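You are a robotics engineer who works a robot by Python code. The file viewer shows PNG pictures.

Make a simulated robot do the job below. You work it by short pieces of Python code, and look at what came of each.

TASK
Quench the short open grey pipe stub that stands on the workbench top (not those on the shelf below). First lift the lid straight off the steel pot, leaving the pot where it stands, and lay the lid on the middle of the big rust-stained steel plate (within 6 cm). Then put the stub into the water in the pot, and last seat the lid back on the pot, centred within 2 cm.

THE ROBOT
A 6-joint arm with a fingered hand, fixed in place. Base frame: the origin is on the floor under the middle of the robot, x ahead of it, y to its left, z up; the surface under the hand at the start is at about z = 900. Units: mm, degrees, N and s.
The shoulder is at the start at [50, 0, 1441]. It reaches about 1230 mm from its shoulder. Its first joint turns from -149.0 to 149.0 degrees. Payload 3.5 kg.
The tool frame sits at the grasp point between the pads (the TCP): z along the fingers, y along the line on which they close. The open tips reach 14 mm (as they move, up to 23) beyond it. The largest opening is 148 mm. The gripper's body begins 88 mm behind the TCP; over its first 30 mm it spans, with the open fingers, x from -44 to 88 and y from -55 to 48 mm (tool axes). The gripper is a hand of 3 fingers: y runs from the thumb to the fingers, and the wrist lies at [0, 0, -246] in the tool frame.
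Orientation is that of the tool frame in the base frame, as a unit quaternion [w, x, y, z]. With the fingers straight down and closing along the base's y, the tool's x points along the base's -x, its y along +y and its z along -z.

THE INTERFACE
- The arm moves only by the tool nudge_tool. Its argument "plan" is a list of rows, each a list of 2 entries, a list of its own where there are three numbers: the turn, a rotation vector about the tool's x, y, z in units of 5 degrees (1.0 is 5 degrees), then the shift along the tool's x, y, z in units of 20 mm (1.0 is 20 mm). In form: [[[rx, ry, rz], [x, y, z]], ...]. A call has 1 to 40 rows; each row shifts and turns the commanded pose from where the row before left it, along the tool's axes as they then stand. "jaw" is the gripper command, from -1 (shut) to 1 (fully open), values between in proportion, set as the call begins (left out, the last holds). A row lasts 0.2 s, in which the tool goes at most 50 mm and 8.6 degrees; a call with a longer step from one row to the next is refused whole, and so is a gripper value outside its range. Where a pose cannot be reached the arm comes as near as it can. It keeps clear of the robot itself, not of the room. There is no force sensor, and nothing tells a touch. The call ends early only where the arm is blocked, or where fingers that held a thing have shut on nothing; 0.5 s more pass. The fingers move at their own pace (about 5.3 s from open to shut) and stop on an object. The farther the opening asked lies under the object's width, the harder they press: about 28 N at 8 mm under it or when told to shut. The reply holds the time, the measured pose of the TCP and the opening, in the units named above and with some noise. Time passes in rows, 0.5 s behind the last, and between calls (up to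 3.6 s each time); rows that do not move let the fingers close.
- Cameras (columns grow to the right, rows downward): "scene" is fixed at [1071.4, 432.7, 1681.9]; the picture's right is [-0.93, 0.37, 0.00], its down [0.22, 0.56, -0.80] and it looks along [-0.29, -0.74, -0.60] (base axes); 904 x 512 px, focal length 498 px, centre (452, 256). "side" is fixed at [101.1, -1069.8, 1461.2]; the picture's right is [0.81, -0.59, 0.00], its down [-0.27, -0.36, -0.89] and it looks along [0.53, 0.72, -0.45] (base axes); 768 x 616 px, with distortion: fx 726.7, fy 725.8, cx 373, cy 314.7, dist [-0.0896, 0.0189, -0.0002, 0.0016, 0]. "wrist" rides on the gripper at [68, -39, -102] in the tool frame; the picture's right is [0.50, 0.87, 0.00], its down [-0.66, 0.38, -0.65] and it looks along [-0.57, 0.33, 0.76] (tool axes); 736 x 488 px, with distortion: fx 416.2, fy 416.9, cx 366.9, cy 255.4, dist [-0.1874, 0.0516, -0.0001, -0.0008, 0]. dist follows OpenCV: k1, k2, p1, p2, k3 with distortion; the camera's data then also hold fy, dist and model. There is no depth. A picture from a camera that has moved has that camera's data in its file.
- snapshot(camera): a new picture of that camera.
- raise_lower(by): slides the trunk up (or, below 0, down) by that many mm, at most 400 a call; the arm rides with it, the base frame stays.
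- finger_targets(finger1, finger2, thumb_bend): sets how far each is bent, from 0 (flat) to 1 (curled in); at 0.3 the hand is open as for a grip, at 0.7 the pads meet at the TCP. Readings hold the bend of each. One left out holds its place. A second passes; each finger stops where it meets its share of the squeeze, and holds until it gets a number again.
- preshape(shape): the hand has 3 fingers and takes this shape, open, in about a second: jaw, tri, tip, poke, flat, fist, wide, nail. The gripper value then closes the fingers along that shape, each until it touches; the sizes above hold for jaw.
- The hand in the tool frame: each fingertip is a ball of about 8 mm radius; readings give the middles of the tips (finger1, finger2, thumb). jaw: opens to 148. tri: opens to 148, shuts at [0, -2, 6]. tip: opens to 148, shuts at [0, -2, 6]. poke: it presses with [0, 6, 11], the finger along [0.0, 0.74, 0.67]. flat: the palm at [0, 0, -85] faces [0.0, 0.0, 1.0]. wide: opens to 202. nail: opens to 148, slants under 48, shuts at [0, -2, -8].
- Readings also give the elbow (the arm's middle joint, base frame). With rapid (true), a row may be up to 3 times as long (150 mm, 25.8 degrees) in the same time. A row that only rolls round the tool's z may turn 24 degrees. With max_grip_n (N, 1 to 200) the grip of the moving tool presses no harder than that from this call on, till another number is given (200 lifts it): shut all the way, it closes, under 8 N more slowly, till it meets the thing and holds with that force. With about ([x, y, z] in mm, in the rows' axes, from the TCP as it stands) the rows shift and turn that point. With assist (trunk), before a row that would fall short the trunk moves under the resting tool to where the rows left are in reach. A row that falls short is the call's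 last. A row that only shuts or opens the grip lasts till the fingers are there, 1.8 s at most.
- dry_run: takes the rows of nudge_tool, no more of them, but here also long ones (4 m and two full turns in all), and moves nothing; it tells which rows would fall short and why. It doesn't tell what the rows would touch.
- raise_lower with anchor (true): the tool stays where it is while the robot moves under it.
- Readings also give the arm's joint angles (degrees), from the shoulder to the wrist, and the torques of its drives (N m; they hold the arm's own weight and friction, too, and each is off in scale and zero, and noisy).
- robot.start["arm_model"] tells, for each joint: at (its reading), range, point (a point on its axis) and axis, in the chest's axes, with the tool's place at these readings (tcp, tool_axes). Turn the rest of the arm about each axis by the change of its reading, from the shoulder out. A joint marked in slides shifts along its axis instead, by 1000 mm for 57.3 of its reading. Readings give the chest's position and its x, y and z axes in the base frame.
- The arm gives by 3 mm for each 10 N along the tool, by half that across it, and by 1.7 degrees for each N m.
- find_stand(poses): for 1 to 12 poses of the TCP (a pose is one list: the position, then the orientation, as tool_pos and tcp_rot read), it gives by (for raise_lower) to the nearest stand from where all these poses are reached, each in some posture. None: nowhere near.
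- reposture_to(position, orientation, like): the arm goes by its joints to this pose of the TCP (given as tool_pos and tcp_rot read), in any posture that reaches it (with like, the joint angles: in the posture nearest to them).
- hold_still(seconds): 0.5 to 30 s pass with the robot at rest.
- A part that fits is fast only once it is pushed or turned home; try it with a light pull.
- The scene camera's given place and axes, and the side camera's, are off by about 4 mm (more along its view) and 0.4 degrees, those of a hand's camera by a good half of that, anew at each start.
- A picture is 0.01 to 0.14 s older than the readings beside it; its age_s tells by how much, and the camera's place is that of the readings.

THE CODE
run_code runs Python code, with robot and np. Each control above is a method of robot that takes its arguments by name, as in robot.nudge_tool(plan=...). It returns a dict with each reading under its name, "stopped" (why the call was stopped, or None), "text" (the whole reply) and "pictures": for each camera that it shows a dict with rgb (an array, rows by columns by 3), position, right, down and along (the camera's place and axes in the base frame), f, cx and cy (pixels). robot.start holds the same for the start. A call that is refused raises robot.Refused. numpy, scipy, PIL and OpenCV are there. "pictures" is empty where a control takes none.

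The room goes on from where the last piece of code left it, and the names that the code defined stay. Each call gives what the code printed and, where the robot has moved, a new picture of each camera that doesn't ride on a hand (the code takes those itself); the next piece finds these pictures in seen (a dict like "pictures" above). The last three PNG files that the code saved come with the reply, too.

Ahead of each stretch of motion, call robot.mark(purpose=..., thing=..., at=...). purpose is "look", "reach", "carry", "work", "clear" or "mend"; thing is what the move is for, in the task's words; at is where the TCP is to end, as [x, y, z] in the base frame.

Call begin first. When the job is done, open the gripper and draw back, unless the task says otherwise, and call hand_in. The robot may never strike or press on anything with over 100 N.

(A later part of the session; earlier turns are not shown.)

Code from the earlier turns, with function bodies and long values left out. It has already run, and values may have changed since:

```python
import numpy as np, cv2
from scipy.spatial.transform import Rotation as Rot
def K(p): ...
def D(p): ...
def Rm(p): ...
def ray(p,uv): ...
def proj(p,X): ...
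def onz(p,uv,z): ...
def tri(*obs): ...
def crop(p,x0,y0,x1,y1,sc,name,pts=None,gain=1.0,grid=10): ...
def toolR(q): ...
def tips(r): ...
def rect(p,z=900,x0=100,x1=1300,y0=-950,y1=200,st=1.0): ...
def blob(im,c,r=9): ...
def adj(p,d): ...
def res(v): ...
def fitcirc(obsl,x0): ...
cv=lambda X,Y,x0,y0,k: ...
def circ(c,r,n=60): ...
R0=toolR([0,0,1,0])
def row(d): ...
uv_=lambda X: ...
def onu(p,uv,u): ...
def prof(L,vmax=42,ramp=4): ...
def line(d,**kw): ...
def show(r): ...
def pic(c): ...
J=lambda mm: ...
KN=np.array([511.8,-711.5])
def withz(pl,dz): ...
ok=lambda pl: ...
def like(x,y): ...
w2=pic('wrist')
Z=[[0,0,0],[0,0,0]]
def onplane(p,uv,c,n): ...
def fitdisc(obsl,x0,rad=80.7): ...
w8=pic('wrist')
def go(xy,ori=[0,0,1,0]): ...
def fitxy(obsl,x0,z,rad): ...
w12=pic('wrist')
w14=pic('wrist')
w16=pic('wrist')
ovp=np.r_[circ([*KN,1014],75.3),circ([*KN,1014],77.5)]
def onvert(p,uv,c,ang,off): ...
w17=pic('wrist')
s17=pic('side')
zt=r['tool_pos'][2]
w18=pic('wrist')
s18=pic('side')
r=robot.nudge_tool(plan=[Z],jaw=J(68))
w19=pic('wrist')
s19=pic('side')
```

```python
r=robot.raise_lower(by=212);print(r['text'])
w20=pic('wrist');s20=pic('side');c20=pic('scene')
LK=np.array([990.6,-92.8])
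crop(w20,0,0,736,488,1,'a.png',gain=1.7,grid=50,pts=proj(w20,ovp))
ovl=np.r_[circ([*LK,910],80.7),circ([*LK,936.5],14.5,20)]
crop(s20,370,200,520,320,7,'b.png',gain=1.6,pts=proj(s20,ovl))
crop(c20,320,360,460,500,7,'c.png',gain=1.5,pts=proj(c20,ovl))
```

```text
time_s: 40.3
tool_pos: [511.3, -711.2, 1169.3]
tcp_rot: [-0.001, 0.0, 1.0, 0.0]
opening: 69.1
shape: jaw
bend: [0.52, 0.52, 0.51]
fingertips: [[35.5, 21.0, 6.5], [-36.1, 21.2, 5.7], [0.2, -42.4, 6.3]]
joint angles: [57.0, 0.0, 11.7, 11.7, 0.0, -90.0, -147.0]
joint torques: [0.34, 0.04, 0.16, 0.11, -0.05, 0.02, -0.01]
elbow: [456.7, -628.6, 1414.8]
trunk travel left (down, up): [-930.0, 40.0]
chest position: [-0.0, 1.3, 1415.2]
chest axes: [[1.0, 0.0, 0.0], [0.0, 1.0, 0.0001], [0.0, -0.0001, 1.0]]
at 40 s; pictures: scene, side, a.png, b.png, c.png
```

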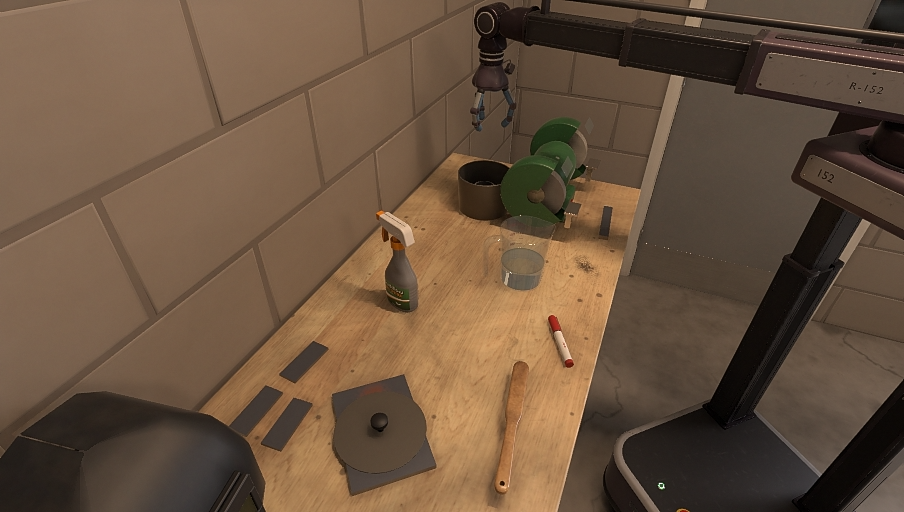

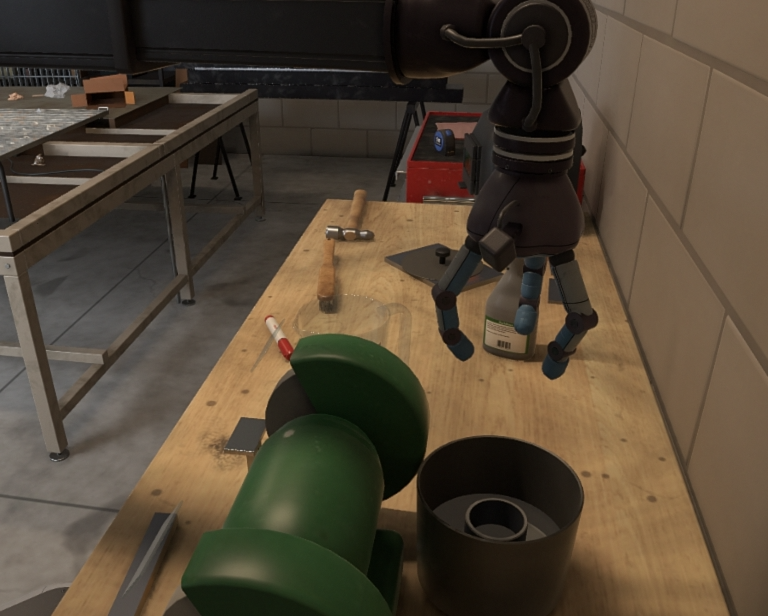

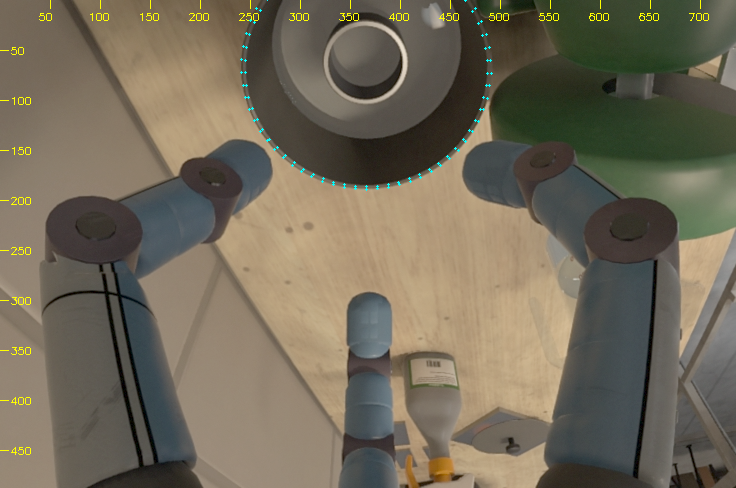

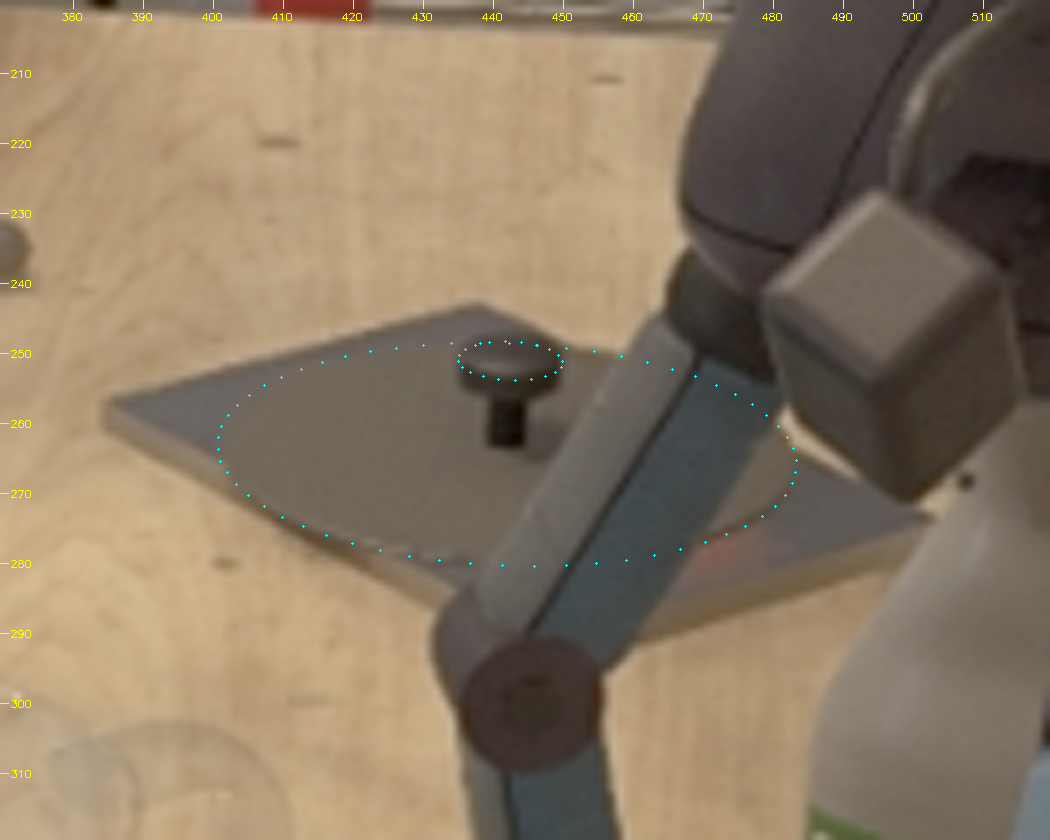

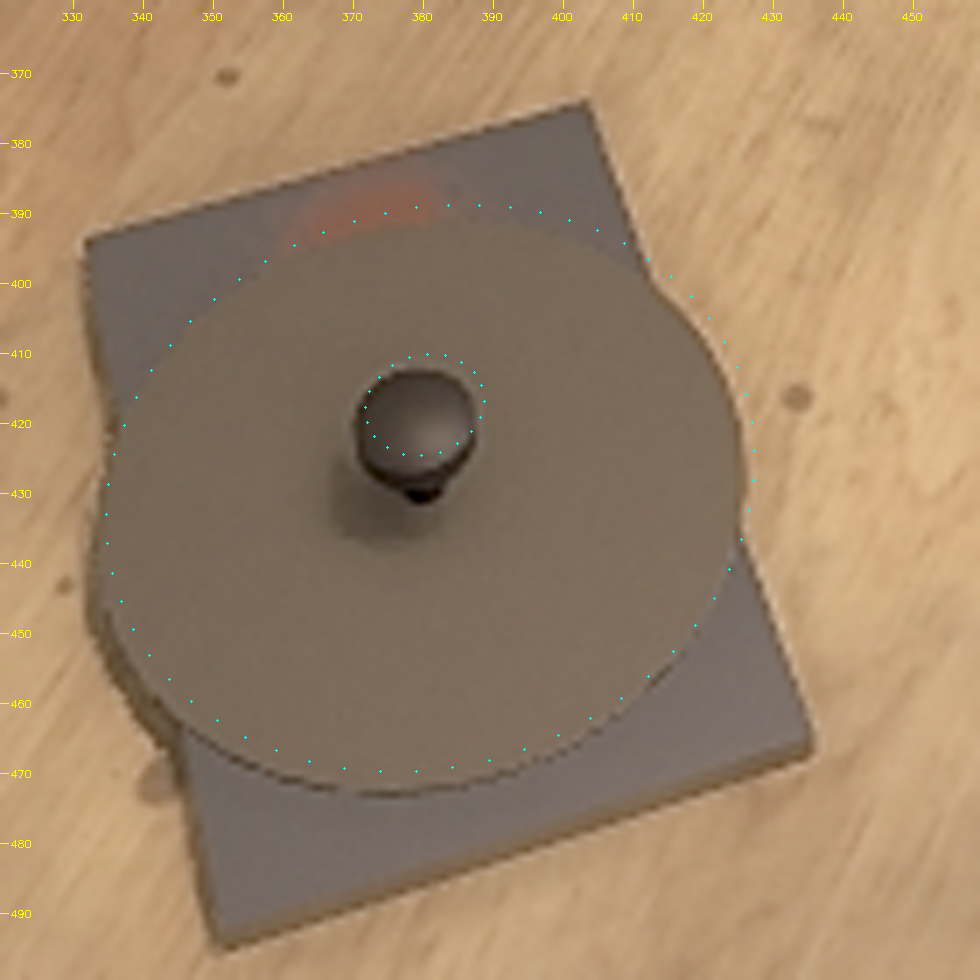

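```python
ko=[(w8,cv(749,526,0,0,2)),(s20,cv(509,358,370,200,7)),(c20,cv(415,423,320,360,7)),(w12,cv(966,777,0,0,2)),(w14,cv(990,897,0,0,2))]
X,e=tri(*ko);print(X,e,tri(*ko[1:3]),tri(ko[0],ko[2]))
LK=X[:2]
robot.mark(purpose='reach',thing='lid of the steel pot',at=[float(LK[0]),float(LK[1]),930])
r=go(LK);print(r['text'])
w21=pic('wrist');c21=pic('scene')
ovl=np.r_[circ([*LK,X[2]-26.5],80.7),circ([*LK,X[2]],14.5,20)]
crop(w21,0,0,736,488,2,'a.png',gain=1.5,grid=50,pts=proj(w21,ovl))
crop(c21,320,360,460,500,7,'c.png',gain=1.5,pts=proj(c21,ovl))
```

```text
[993.7 -90.2 935.7] [1.7, 0.9, 1.0, 0.7, 2.3] (array([993.9, -89. , 935.5]), [0.3, 0.3]) (array([994. , -90.7, 933.4]), [0.0, 0.0])
time_s: 44.0
tool_pos: [993.6, -90.1, 1168.6]
tcp_rot: [-0.001, 0.0, 1.0, 0.0]
opening: 69.1
shape: jaw
bend: [0.52, 0.52, 0.51]
fingertips: [[35.5, 21.0, 6.5], [-36.1, 21.2, 5.7], [0.2, -42.4, 6.3]]
joint angles: [5.5, 0.0, 14.6, 14.6, 0.0, -90.0, -95.4]
joint torques: [-0.34, 0.04, -0.61, -0.5, 0.07, 0.0, -0.01]
elbow: [894.0, -81.1, 1417.7]
trunk travel left (down, up): [-930.0, 40.0]
chest position: [-0.0, 1.5, 1415.0]
chest axes: [[1.0, 0.0, 0.0], [0.0, 1.0, 0.0], [0.0, 0.0, 1.0]]
at 44 s; pictures: scene, side, a.png, c.png
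```

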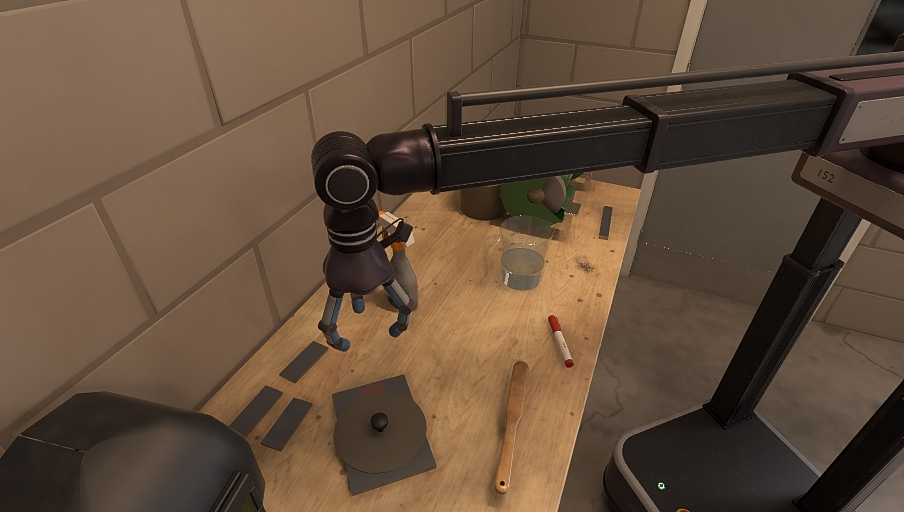

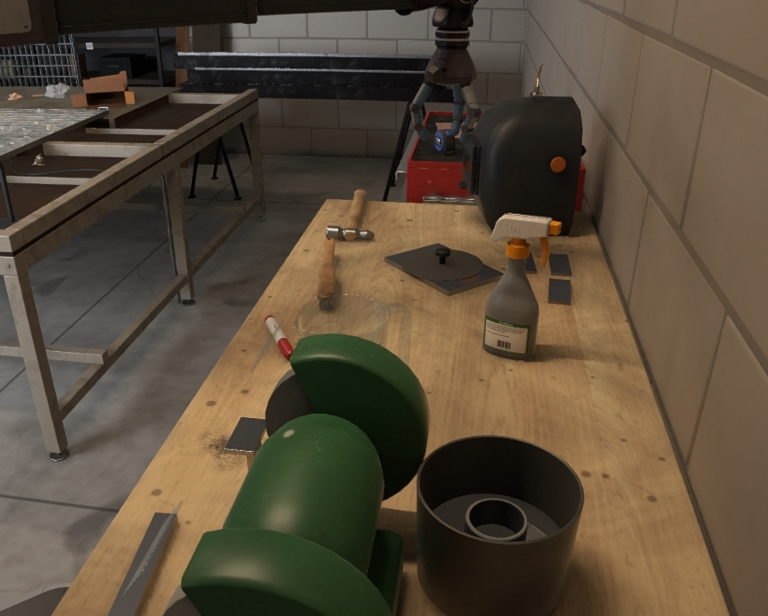

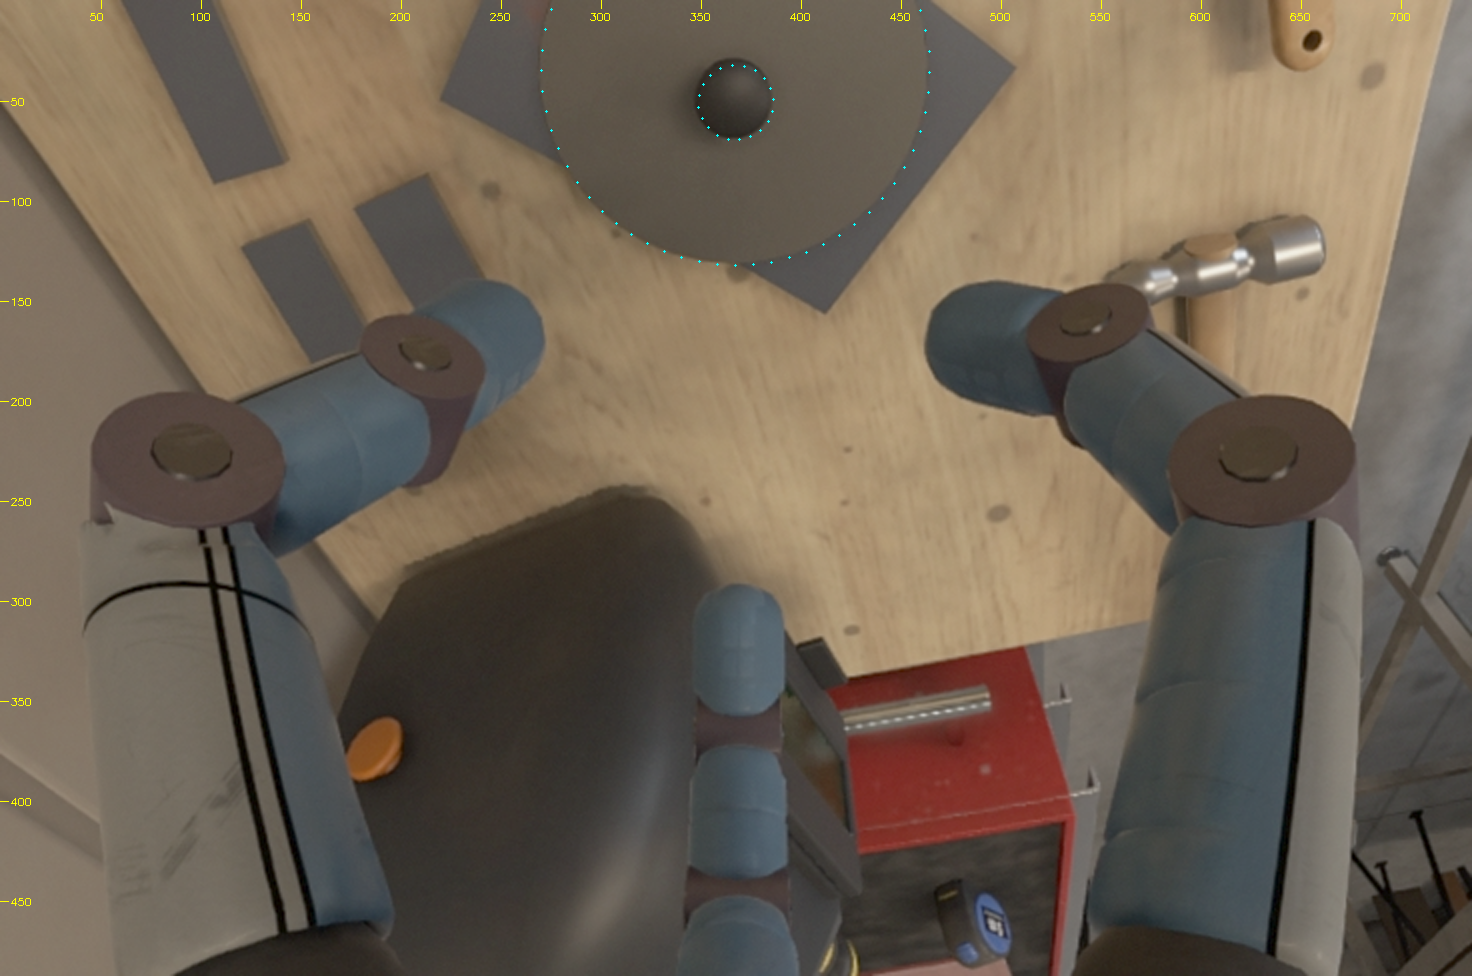

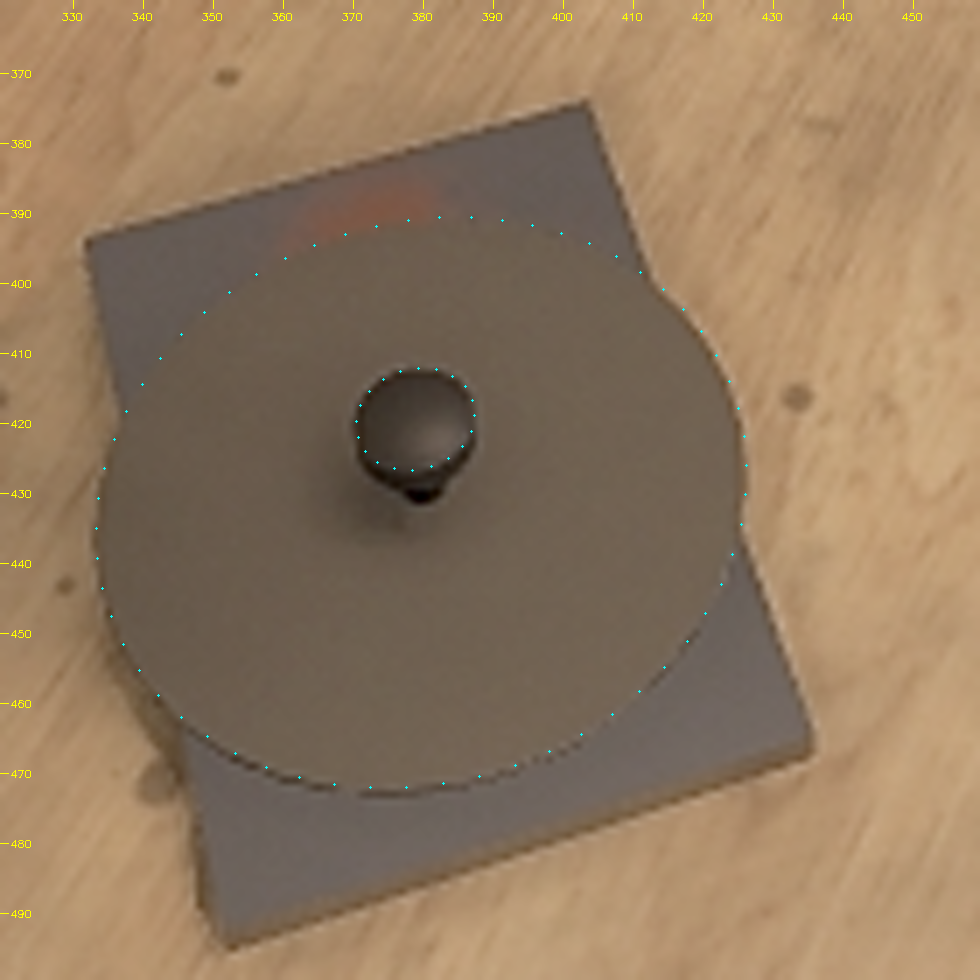

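```python
r=robot.raise_lower(by=-240);print(r['text'])
w22=pic('wrist');c22=pic('scene')
crop(w22,0,0,736,488,2,'a.png',gain=1.5,grid=50,pts=proj(w22,ovl))
```

```text
time_s: 47.2
tool_pos: [992.7, -89.6, 929.9]
tcp_rot: [-0.001, 0.0, 1.0, 0.0]
opening: 69.1
shape: jaw
bend: [0.52, 0.52, 0.51]
fingertips: [[35.5, 21.0, 6.5], [-36.1, 21.2, 5.7], [0.2, -42.4, 6.3]]
joint angles: [5.4, 0.0, 14.5, 14.5, 0.0, -90.0, -95.4]
joint torques: [0.12, 0.04, -0.15, -0.05, -0.04, -0.03, 0.0]
elbow: [892.9, -77.2, 1177.5]
trunk travel left (down, up): [-690.0, 280.0]
chest position: [0.4, -0.2, 1174.6]
chest axes: [[1.0, 0.0, 0.0], [0.0, 1.0, 0.0], [0.0, 0.0, 1.0]]
at 47 s; pictures: scene, side, a.png
```

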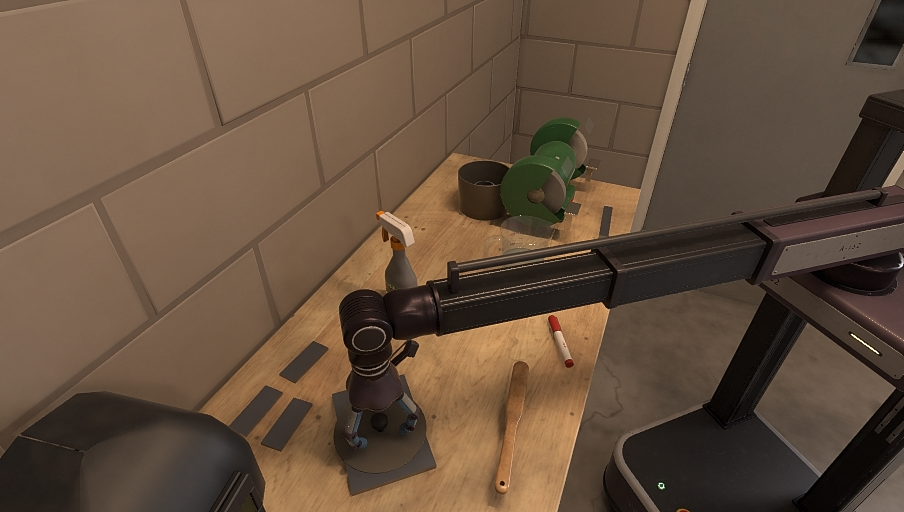

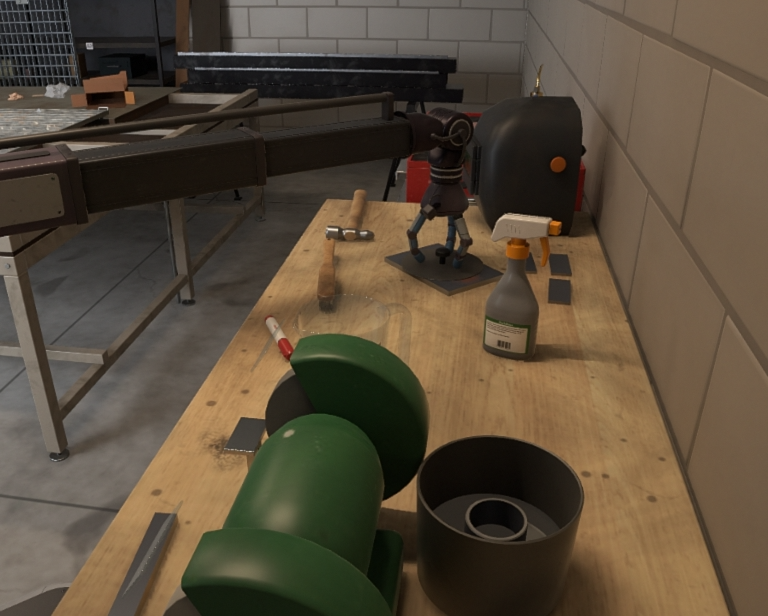

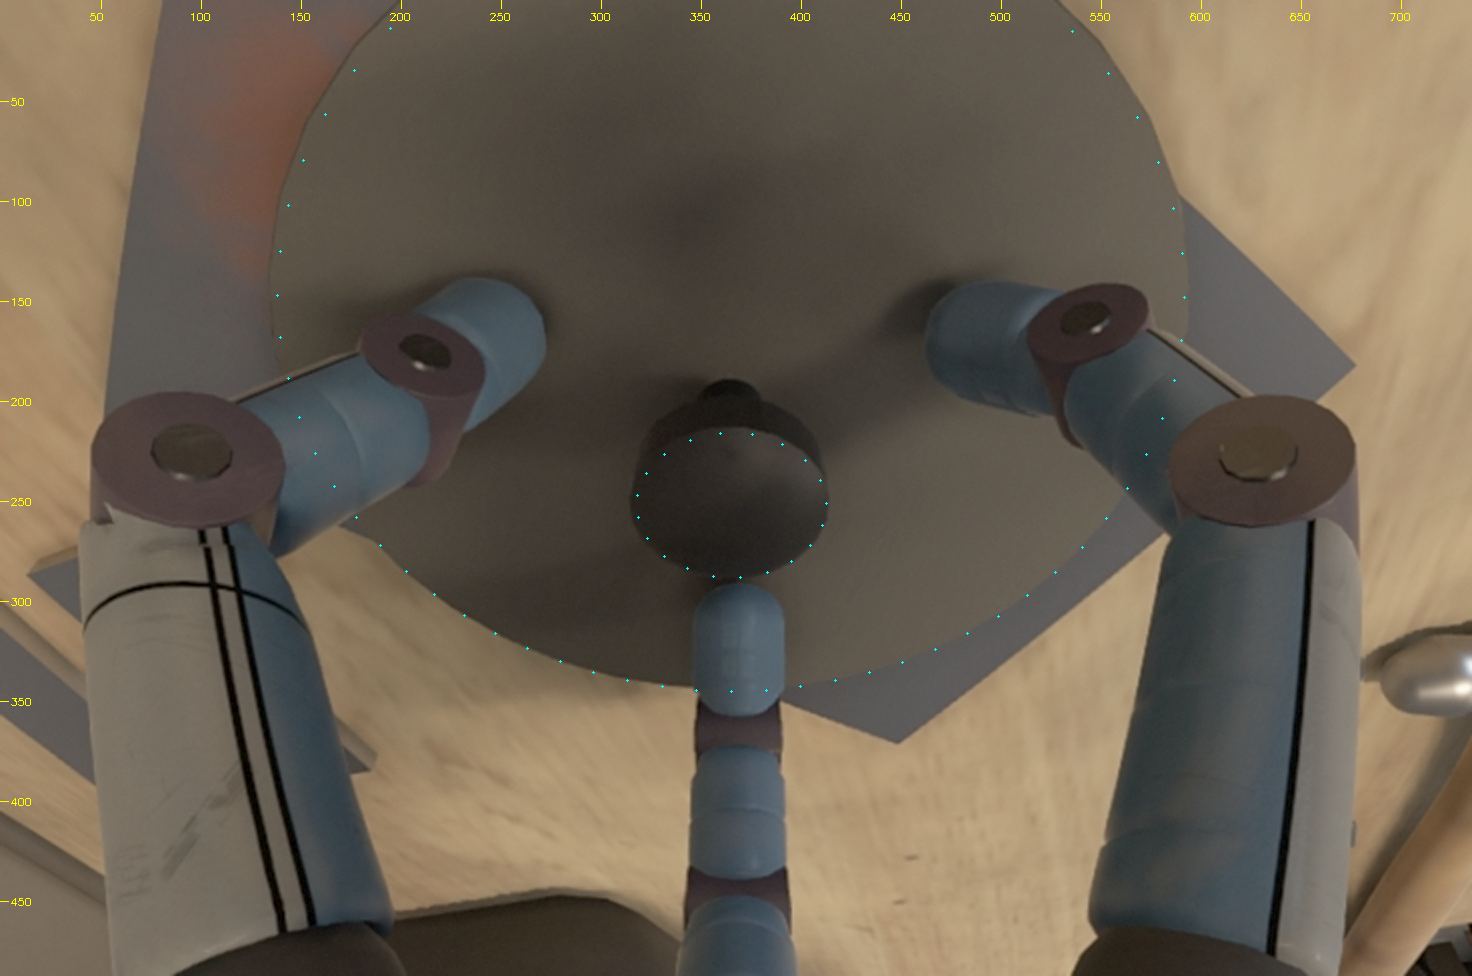

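```python
r=robot.nudge_tool(plan=[Z],jaw=-1);show(r)
w23=pic('wrist')
crop(w23,0,0,736,488,1,'c.png',gain=1.5,grid=50)
if 10<r['opening']<33:
    robot.mark(purpose='carry',thing='lid of the steel pot',at=[511.8,-712.5,1036])
    r=robot.raise_lower(by=252);print(r['text'])
w24=pic('wrist');c24=pic('scene');s24=pic('side');r24=r
crop(w24,0,0,736,488,2,'a.png',gain=1.5,grid=50)
crop(c24,295,260,435,380,7,'b.png',gain=1.5)
```

```text
{'stopped': None, 'time_s': 50.3, 'tool_pos': [993.0, -89.6, 930.0], 'tcp_rot': [-0.001, 0.0, 1.0, 0.0], 'opening': 20.2, 'bend': [0.7, 0.7, 0.64], 'fingertips': [[8.4, 6.5, 4.0], [-9.5, 6.3, 3.0], [-0.3, -14.5, 2.9]], 'joint angles': [5.4, 0.0, 14.6, 14.6, 0.0, -90.0, -95.4], 'joint torques': [0.05, 0.0, 0.24, 0.26, -0.05, -0.03, 0.02], 'chest position': [0.6, -0.2, 1174.8]}
time_s: 53.6
tool_pos: [994.0, -90.2, 1182.2]
tcp_rot: [-0.001, 0.0, 1.0, 0.0]
opening: 19.4
shape: jaw
bend: [0.7, 0.7, 0.65]
fingertips: [[9.1, 6.3, 3.3], [-8.4, 5.5, 2.7], [0.3, -12.5, 1.7]]
joint angles: [5.5, 0.0, 14.6, 14.6, 0.0, -90.0, -95.4]
joint torques: [0.04, -0.01, -0.39, -0.31, -0.05, -0.02, -0.01]
elbow: [893.7, -81.6, 1428.6]
trunk travel left (down, up): [-942.0, 28.0]
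chest position: [-1.0, 0.4, 1428.4]
chest axes: [[1.0, 0.0, -0.0002], [0.0, 1.0, 0.0], [0.0002, 0.0, 1.0]]
at 54 s; pictures: scene, side, c.png, a.png, b.png
```

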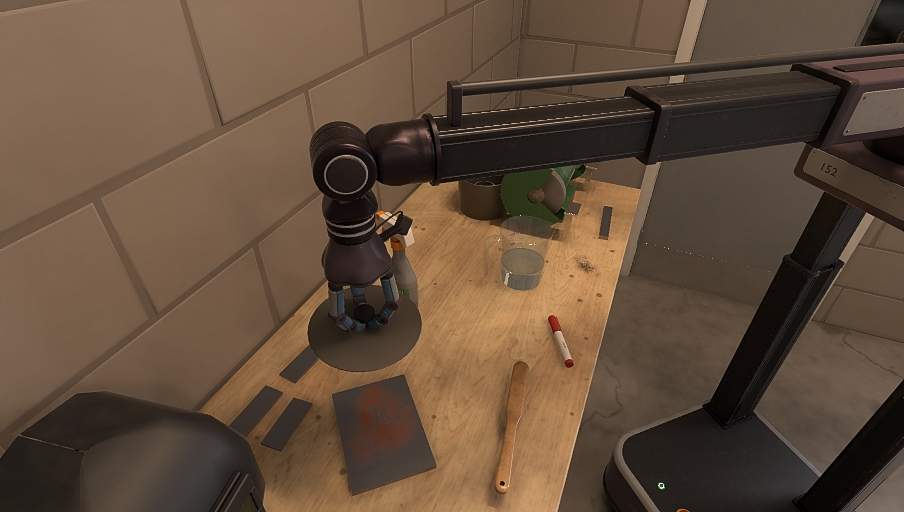

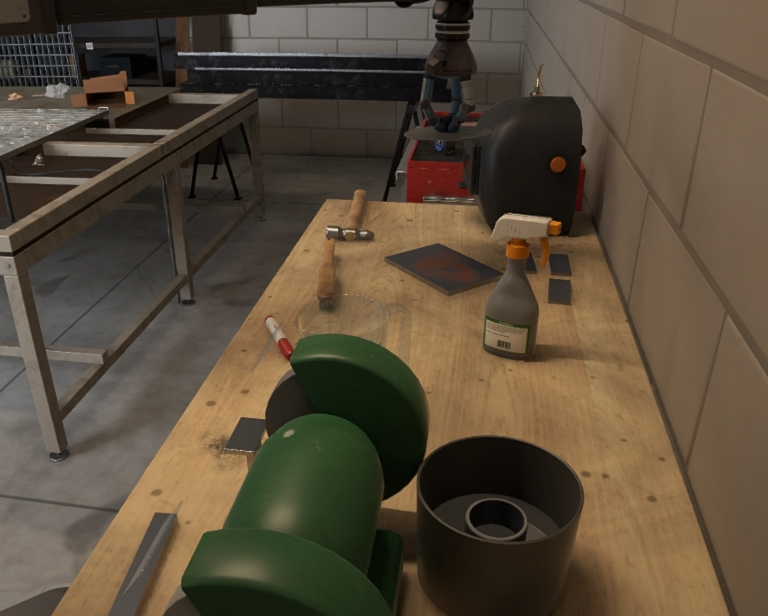

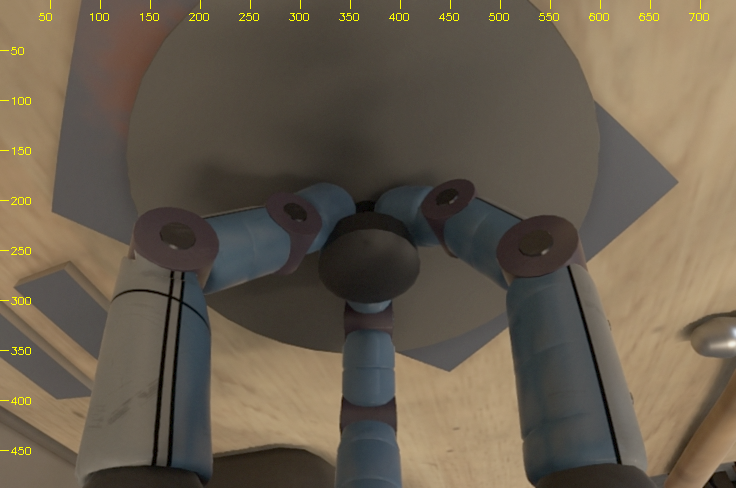

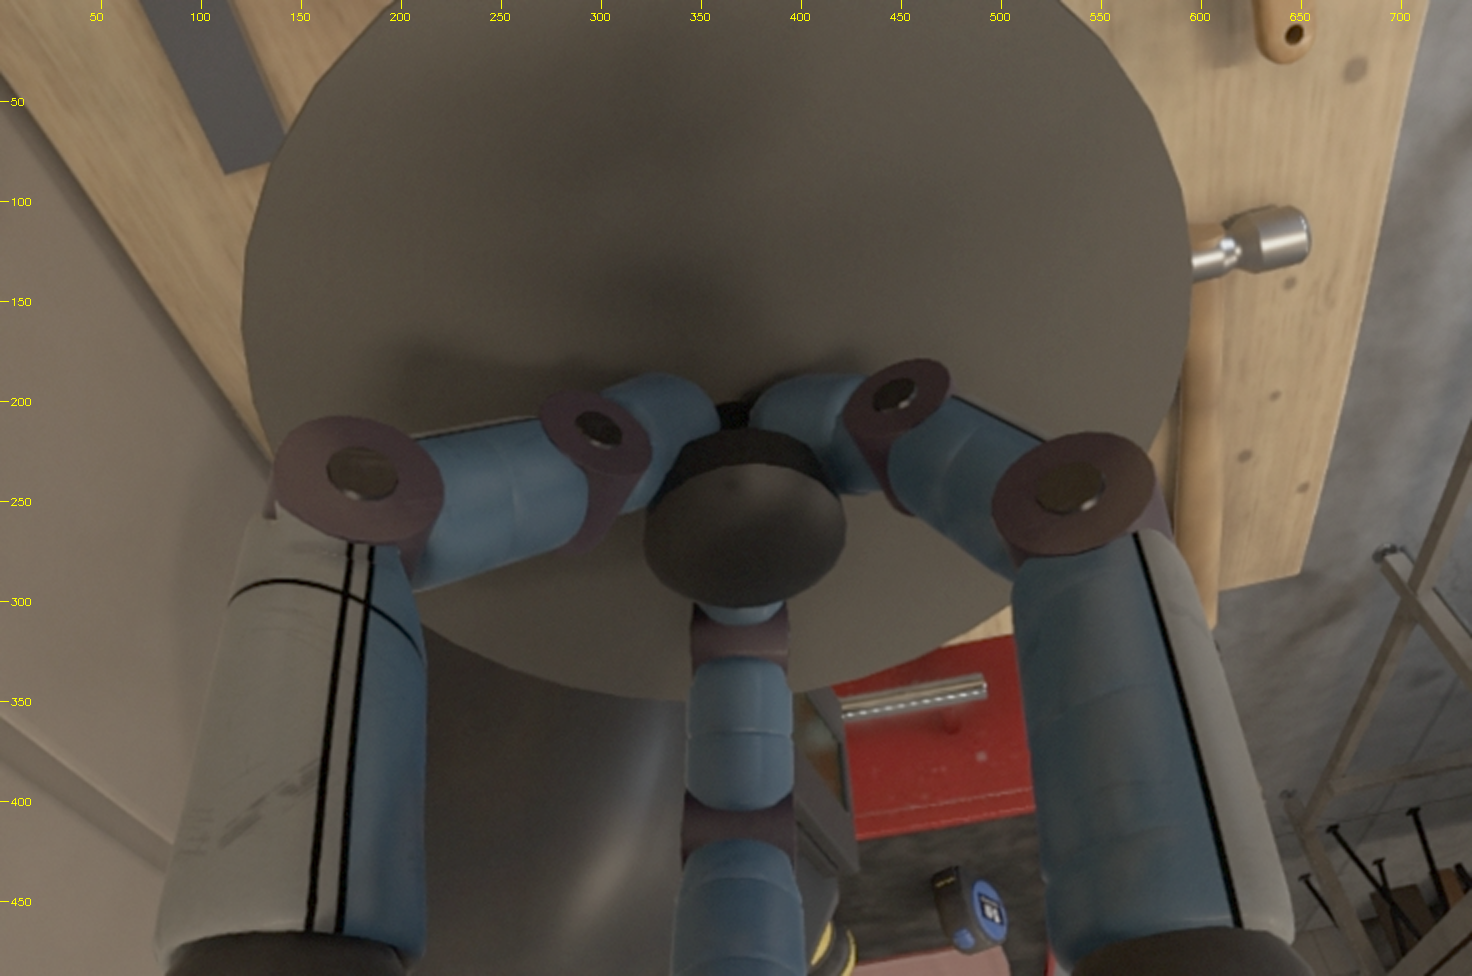

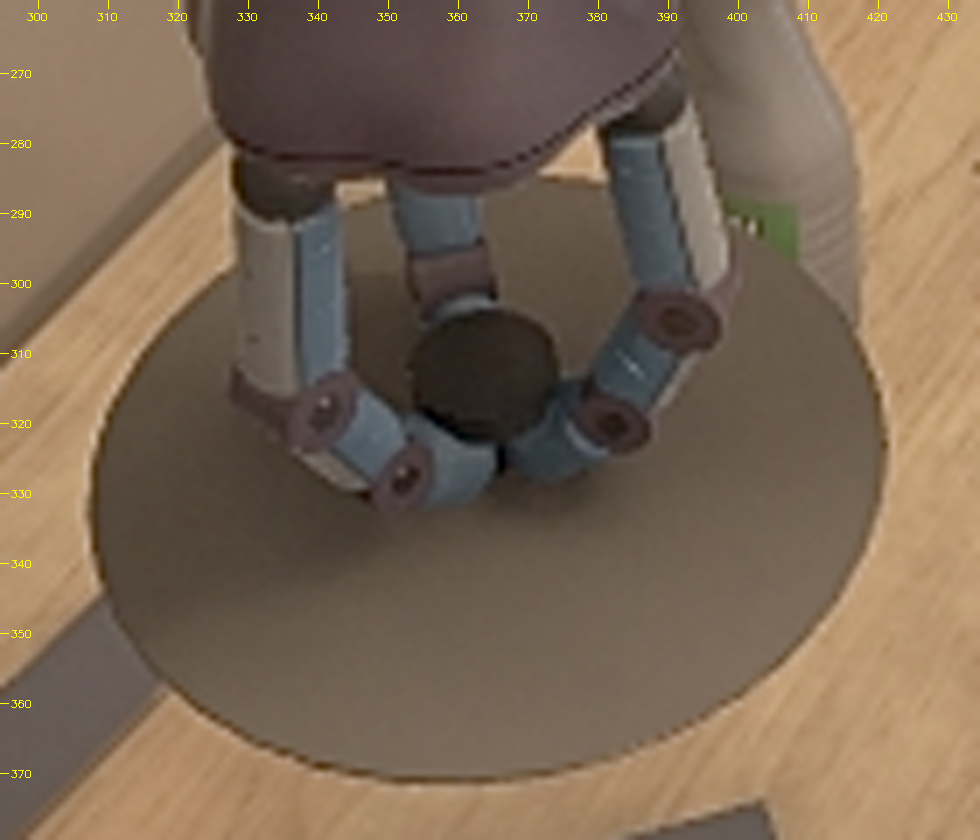

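```python
Lw=[(w24,cv(X,Y,0,0,2)) for X,Y in [(241,322),(246,245),(316,88),(398,1),(1060,1),(1150,115),(1191,290),(1165,410),(600,692),(900,672),(445,638)]]
Lc=[(c24,cv(X,Y,295,260,7)) for X,Y in [(88,515),(887,450),(450,781),(165,685),(750,675),(180,290),(560,180),(810,275)]]
for rad in (80.7,81.3,82):
    v,e=fitdisc(Lw+Lc,[994,-90,1168,0,0],rad);print(rad,(v[:3]-np.array(r24['tool_pos'])).round(1),v[3:],e)
    v,e=fitdisc(Lw,[994,-90,1168,0,0.08],rad);print('  wrist only',(v[:3]-np.array(r24['tool_pos'])).round(1),v[3:],e)
# reference: the lid lying flat on the plate, as seen from the grasp pose
Lf=[(w22,cv(X,Y,0,0,2)) for X,Y in [(268,280),(305,122),(398,1),(1058,1),(1150,117),(1190,290),(1110,515),(600,675),(900,662),(375,542)]]
v,e=fitdisc(Lf,[994,-90,909,0,0],81.3);print('flat ref',(v[:3]-np.array([992.7,-89.6,929.9])).round(1),v[3:],e)
# guard edge nearest to the pot
for p,uv in [(w16,cv(1238,440,230,0,5)),(w2,(481,100)),(w20,(491,103))]:
    X=onz(p,uv,1019);d=X[:2]-KN;print('guard',np.linalg.norm(d).round(1),np.degrees(np.arctan2(d[1],d[0])).round(0))
```

```text
80.7 [  1.4   0.4 -14.4] [-0.005  0.072] 2.6
  wrist only [  0.9  -0.6 -14.5] [-0.009  0.053] 1.0
81.3 [  1.6   0.1 -15. ] [-0.006  0.065] 2.5
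  wrist only [  1.5  -0.3 -15.4] [-0.009  0.053] 1.0
82 [  1.8  -0.3 -15.7] [-0.007  0.056] 2.5
  wrist only [  2.1   0.1 -16.4] [-0.009  0.053] 1.0
flat ref [ -0.2  -1.7 -20.3] [-0.002 -0.001] 0.4
guard 79.3 112.0
guard 81.6 108.0
guard 79.6 113.0
at 54 s; pictures: none, as the robot has not moved
```

```python
Rt=Rot.from_rotvec([0.056,0.007,0])*R0
q=Rt.as_quat();ORI=[float(q[3]),float(q[0]),float(q[1]),float(q[2])]
TP=np.array([511.6,-716.0])
robot.mark(purpose='carry',thing='lid of the steel pot',at=[511.6,-716,1034])
r=robot.reposture_to(position=[511.6,-716.0,1182.6],orientation=ORI,like=like(TP[0]+1.7,TP[1]-13.8));print(r['text'])
w25=pic('wrist');c25=pic('scene');s25=pic('side');r25=r
tgt=np.array([513.0,-714.8]);ovt=circ([*tgt,r['tool_pos'][2]-15],81)
crop(w25,0,0,736,488,2,'a.png',gain=1.5,grid=50,pts=proj(w25,ovt))
crop(s25,400,270,640,560,4,'b.png',gain=1.6,grid=20,pts=proj(s25,np.r_[ovt,ovp]))
crop(c25,430,80,550,230,7,'c.png',gain=1.6,pts=proj(c25,np.r_[ovt,ovp]))
```

```text
time_s: 57.3
tool_pos: [510.5, -716.8, 1181.6]
tcp_rot: [-0.002, 0.0, 1.0, 0.026]
opening: 19.3
shape: jaw
bend: [0.7, 0.7, 0.65]
fingertips: [[9.1, 6.3, 3.3], [-8.4, 5.5, 2.7], [0.3, -12.5, 1.7]]
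joint angles: [57.6, 0.0, 12.1, 12.1, 1.4, -92.7, -147.6]
joint torques: [0.4, 0.01, -0.26, -0.19, -0.09, -0.09, -0.03]
elbow: [459.5, -646.8, 1427.0]
trunk travel left (down, up): [-942.0, 28.0]
chest position: [-1.3, 0.1, 1428.3]
chest axes: [[1.0, 0.0, 0.0], [0.0, 1.0, 0.0002], [0.0, -0.0002, 1.0]]
at 57 s; pictures: scene, side, a.png, b.png, c.png
```

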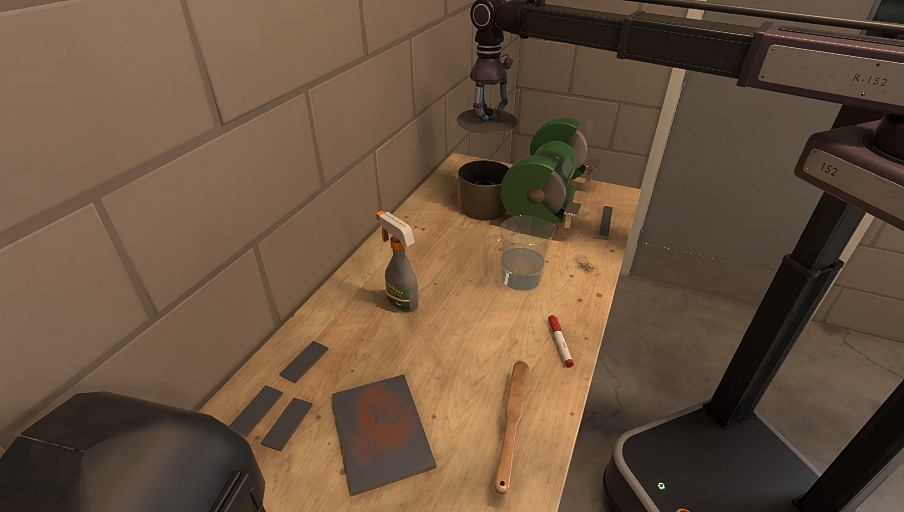

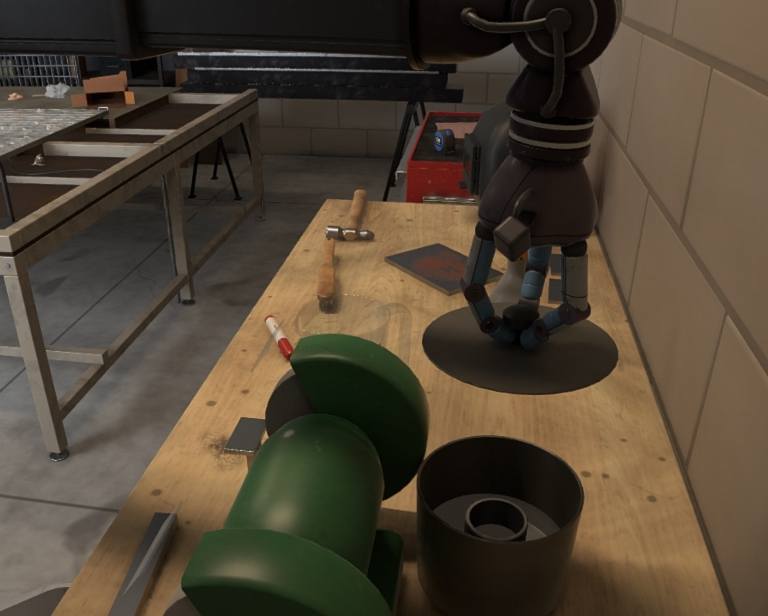

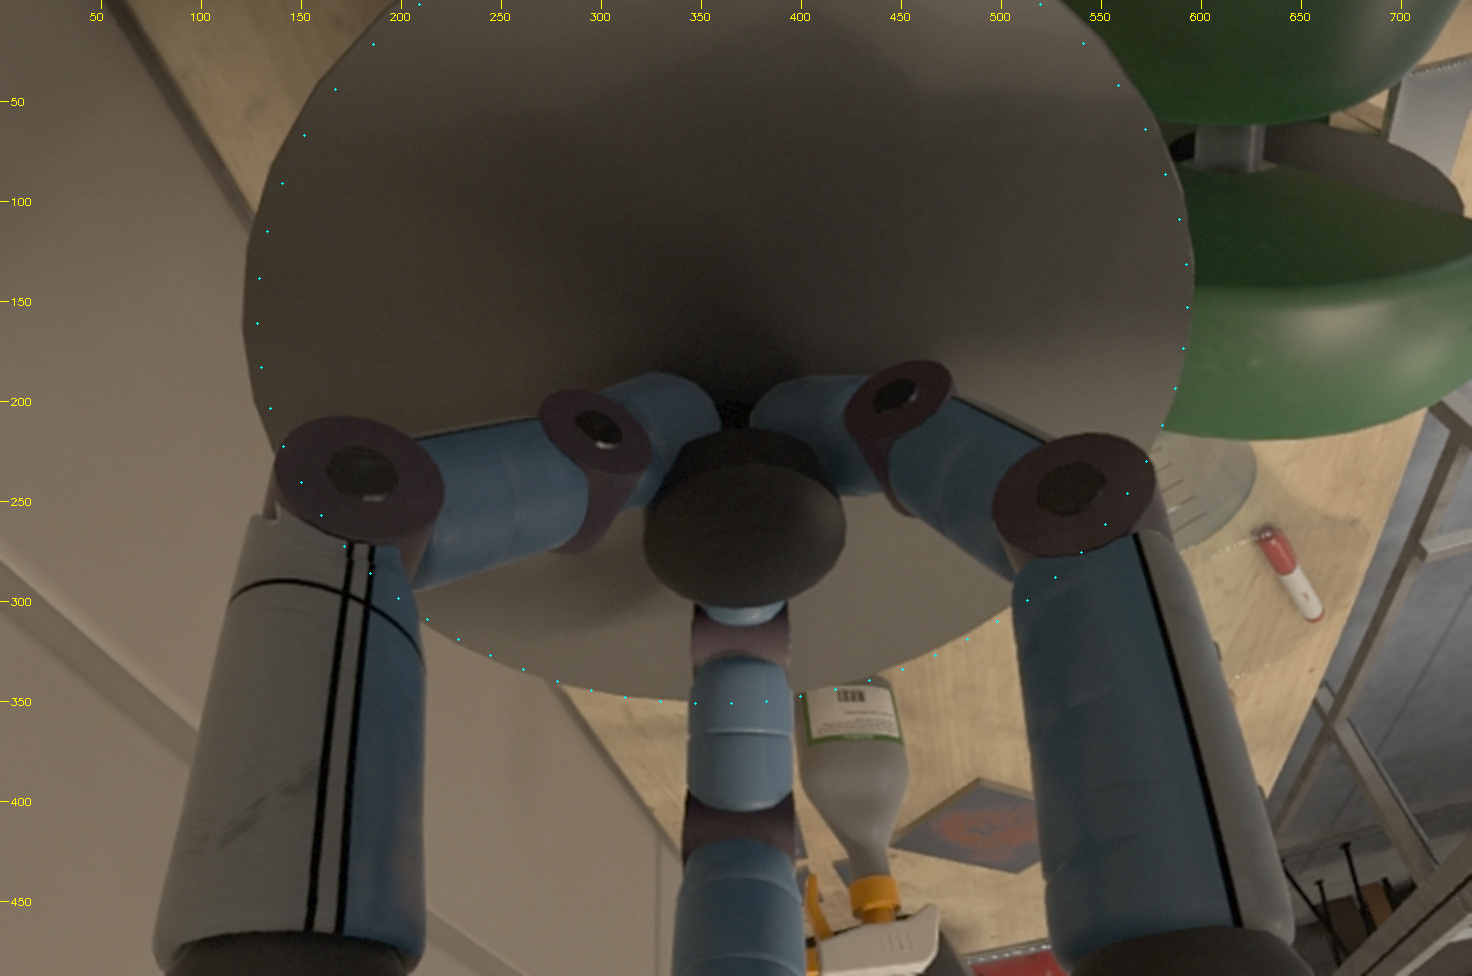

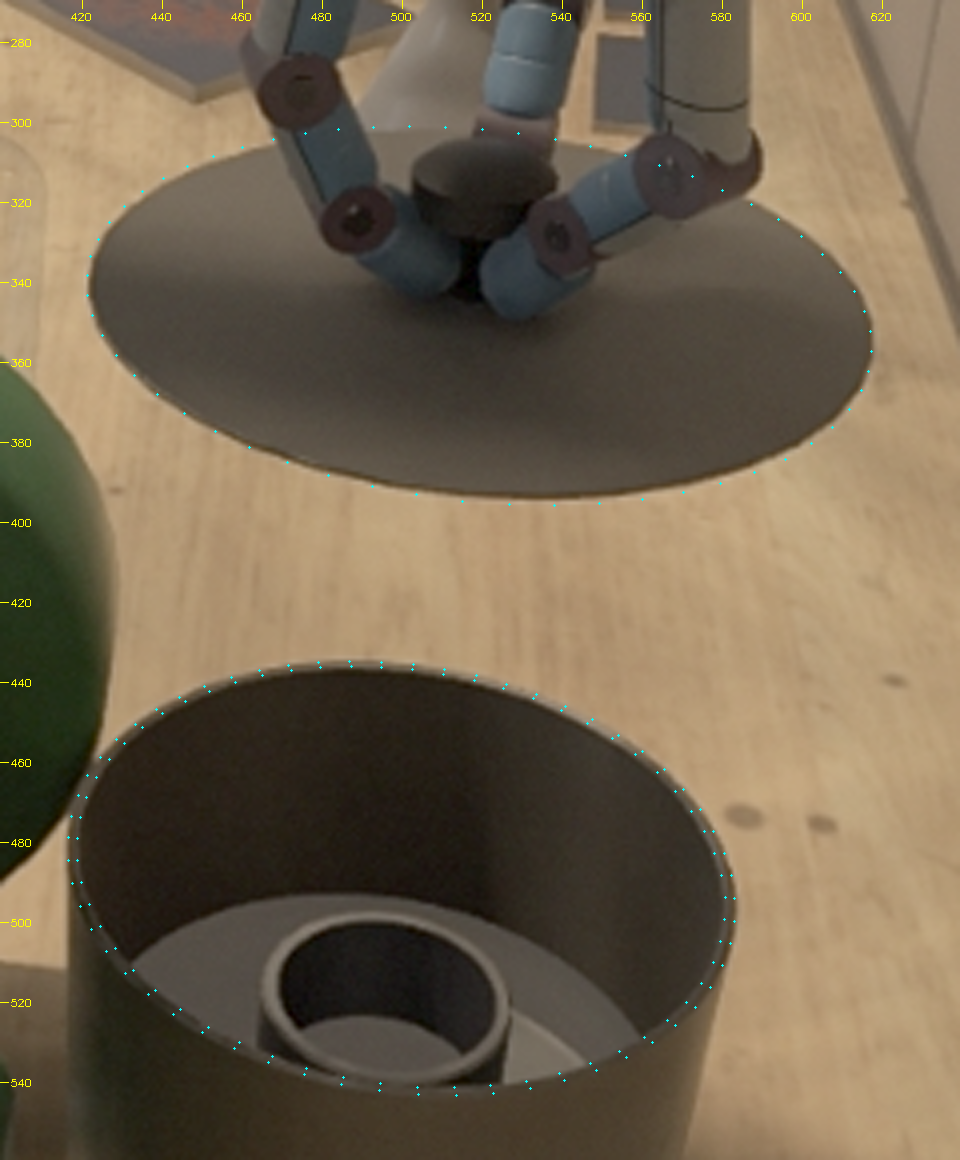

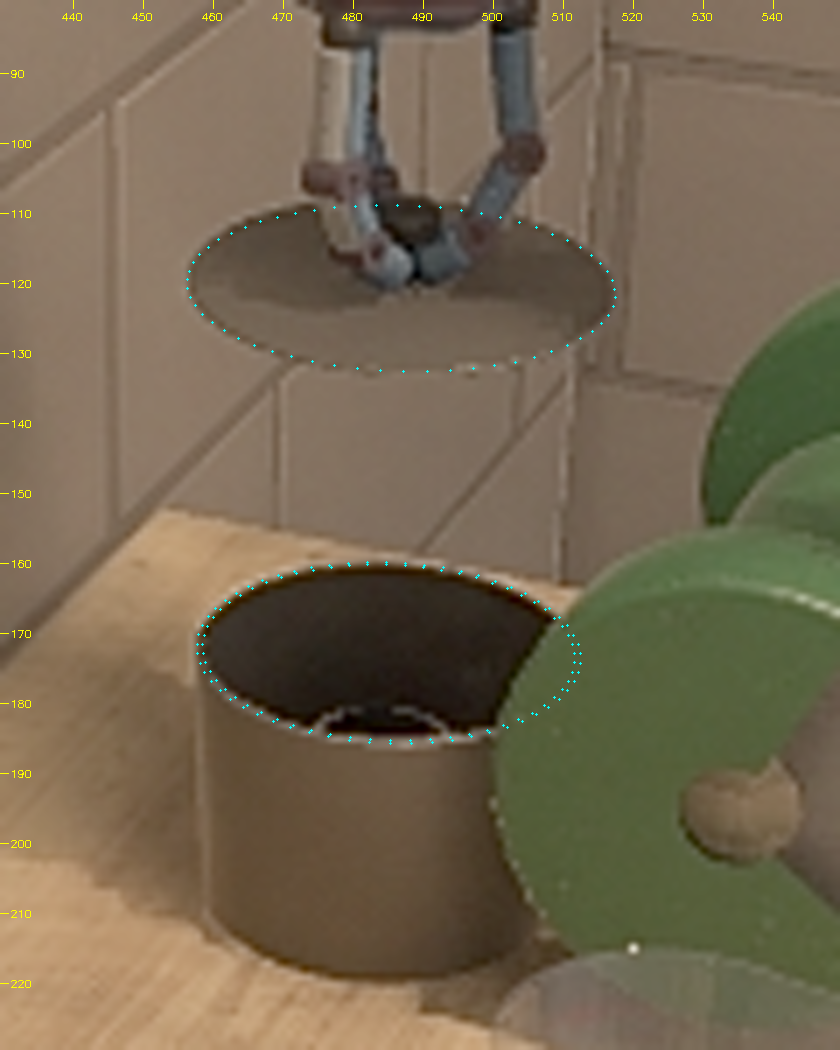

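```python
r=robot.raise_lower(by=-148);print(r['text'])
w26=pic('wrist');c26=pic('scene');s26=pic('side')
ovt=circ([*tgt,1016],81)
crop(w26,0,0,736,488,2,'a.png',gain=1.5,grid=50,pts=proj(w26,ovt))
crop(s26,400,380,600,560,5,'b.png',gain=1.6,grid=20,pts=proj(s26,ovt))
crop(c26,440,140,540,230,10,'c.png',gain=1.6,pts=proj(c26,ovt))
```

```text
time_s: 59.7
tool_pos: [511.2, -716.9, 1033.6]
tcp_rot: [-0.004, -0.001, 1.0, 0.027]
opening: 19.0
shape: jaw
bend: [0.7, 0.7, 0.65]
fingertips: [[9.0, 7.5, 3.5], [-8.4, 5.5, 2.7], [0.3, -12.5, 1.7]]
joint angles: [57.6, 0.0, 12.2, 12.2, 1.3, -92.8, -147.6]
joint torques: [0.08, 0.02, -0.18, -0.04, -0.01, -0.06, 0.0]
elbow: [457.2, -645.1, 1281.1]
trunk travel left (down, up): [-794.0, 176.0]
chest position: [0.3, -0.4, 1280.1]
chest axes: [[1.0, 0.0, -0.0001], [0.0, 1.0, 0.0002], [0.0001, -0.0002, 1.0]]
at 60 s; pictures: scene, side, a.png, b.png, c.png
```

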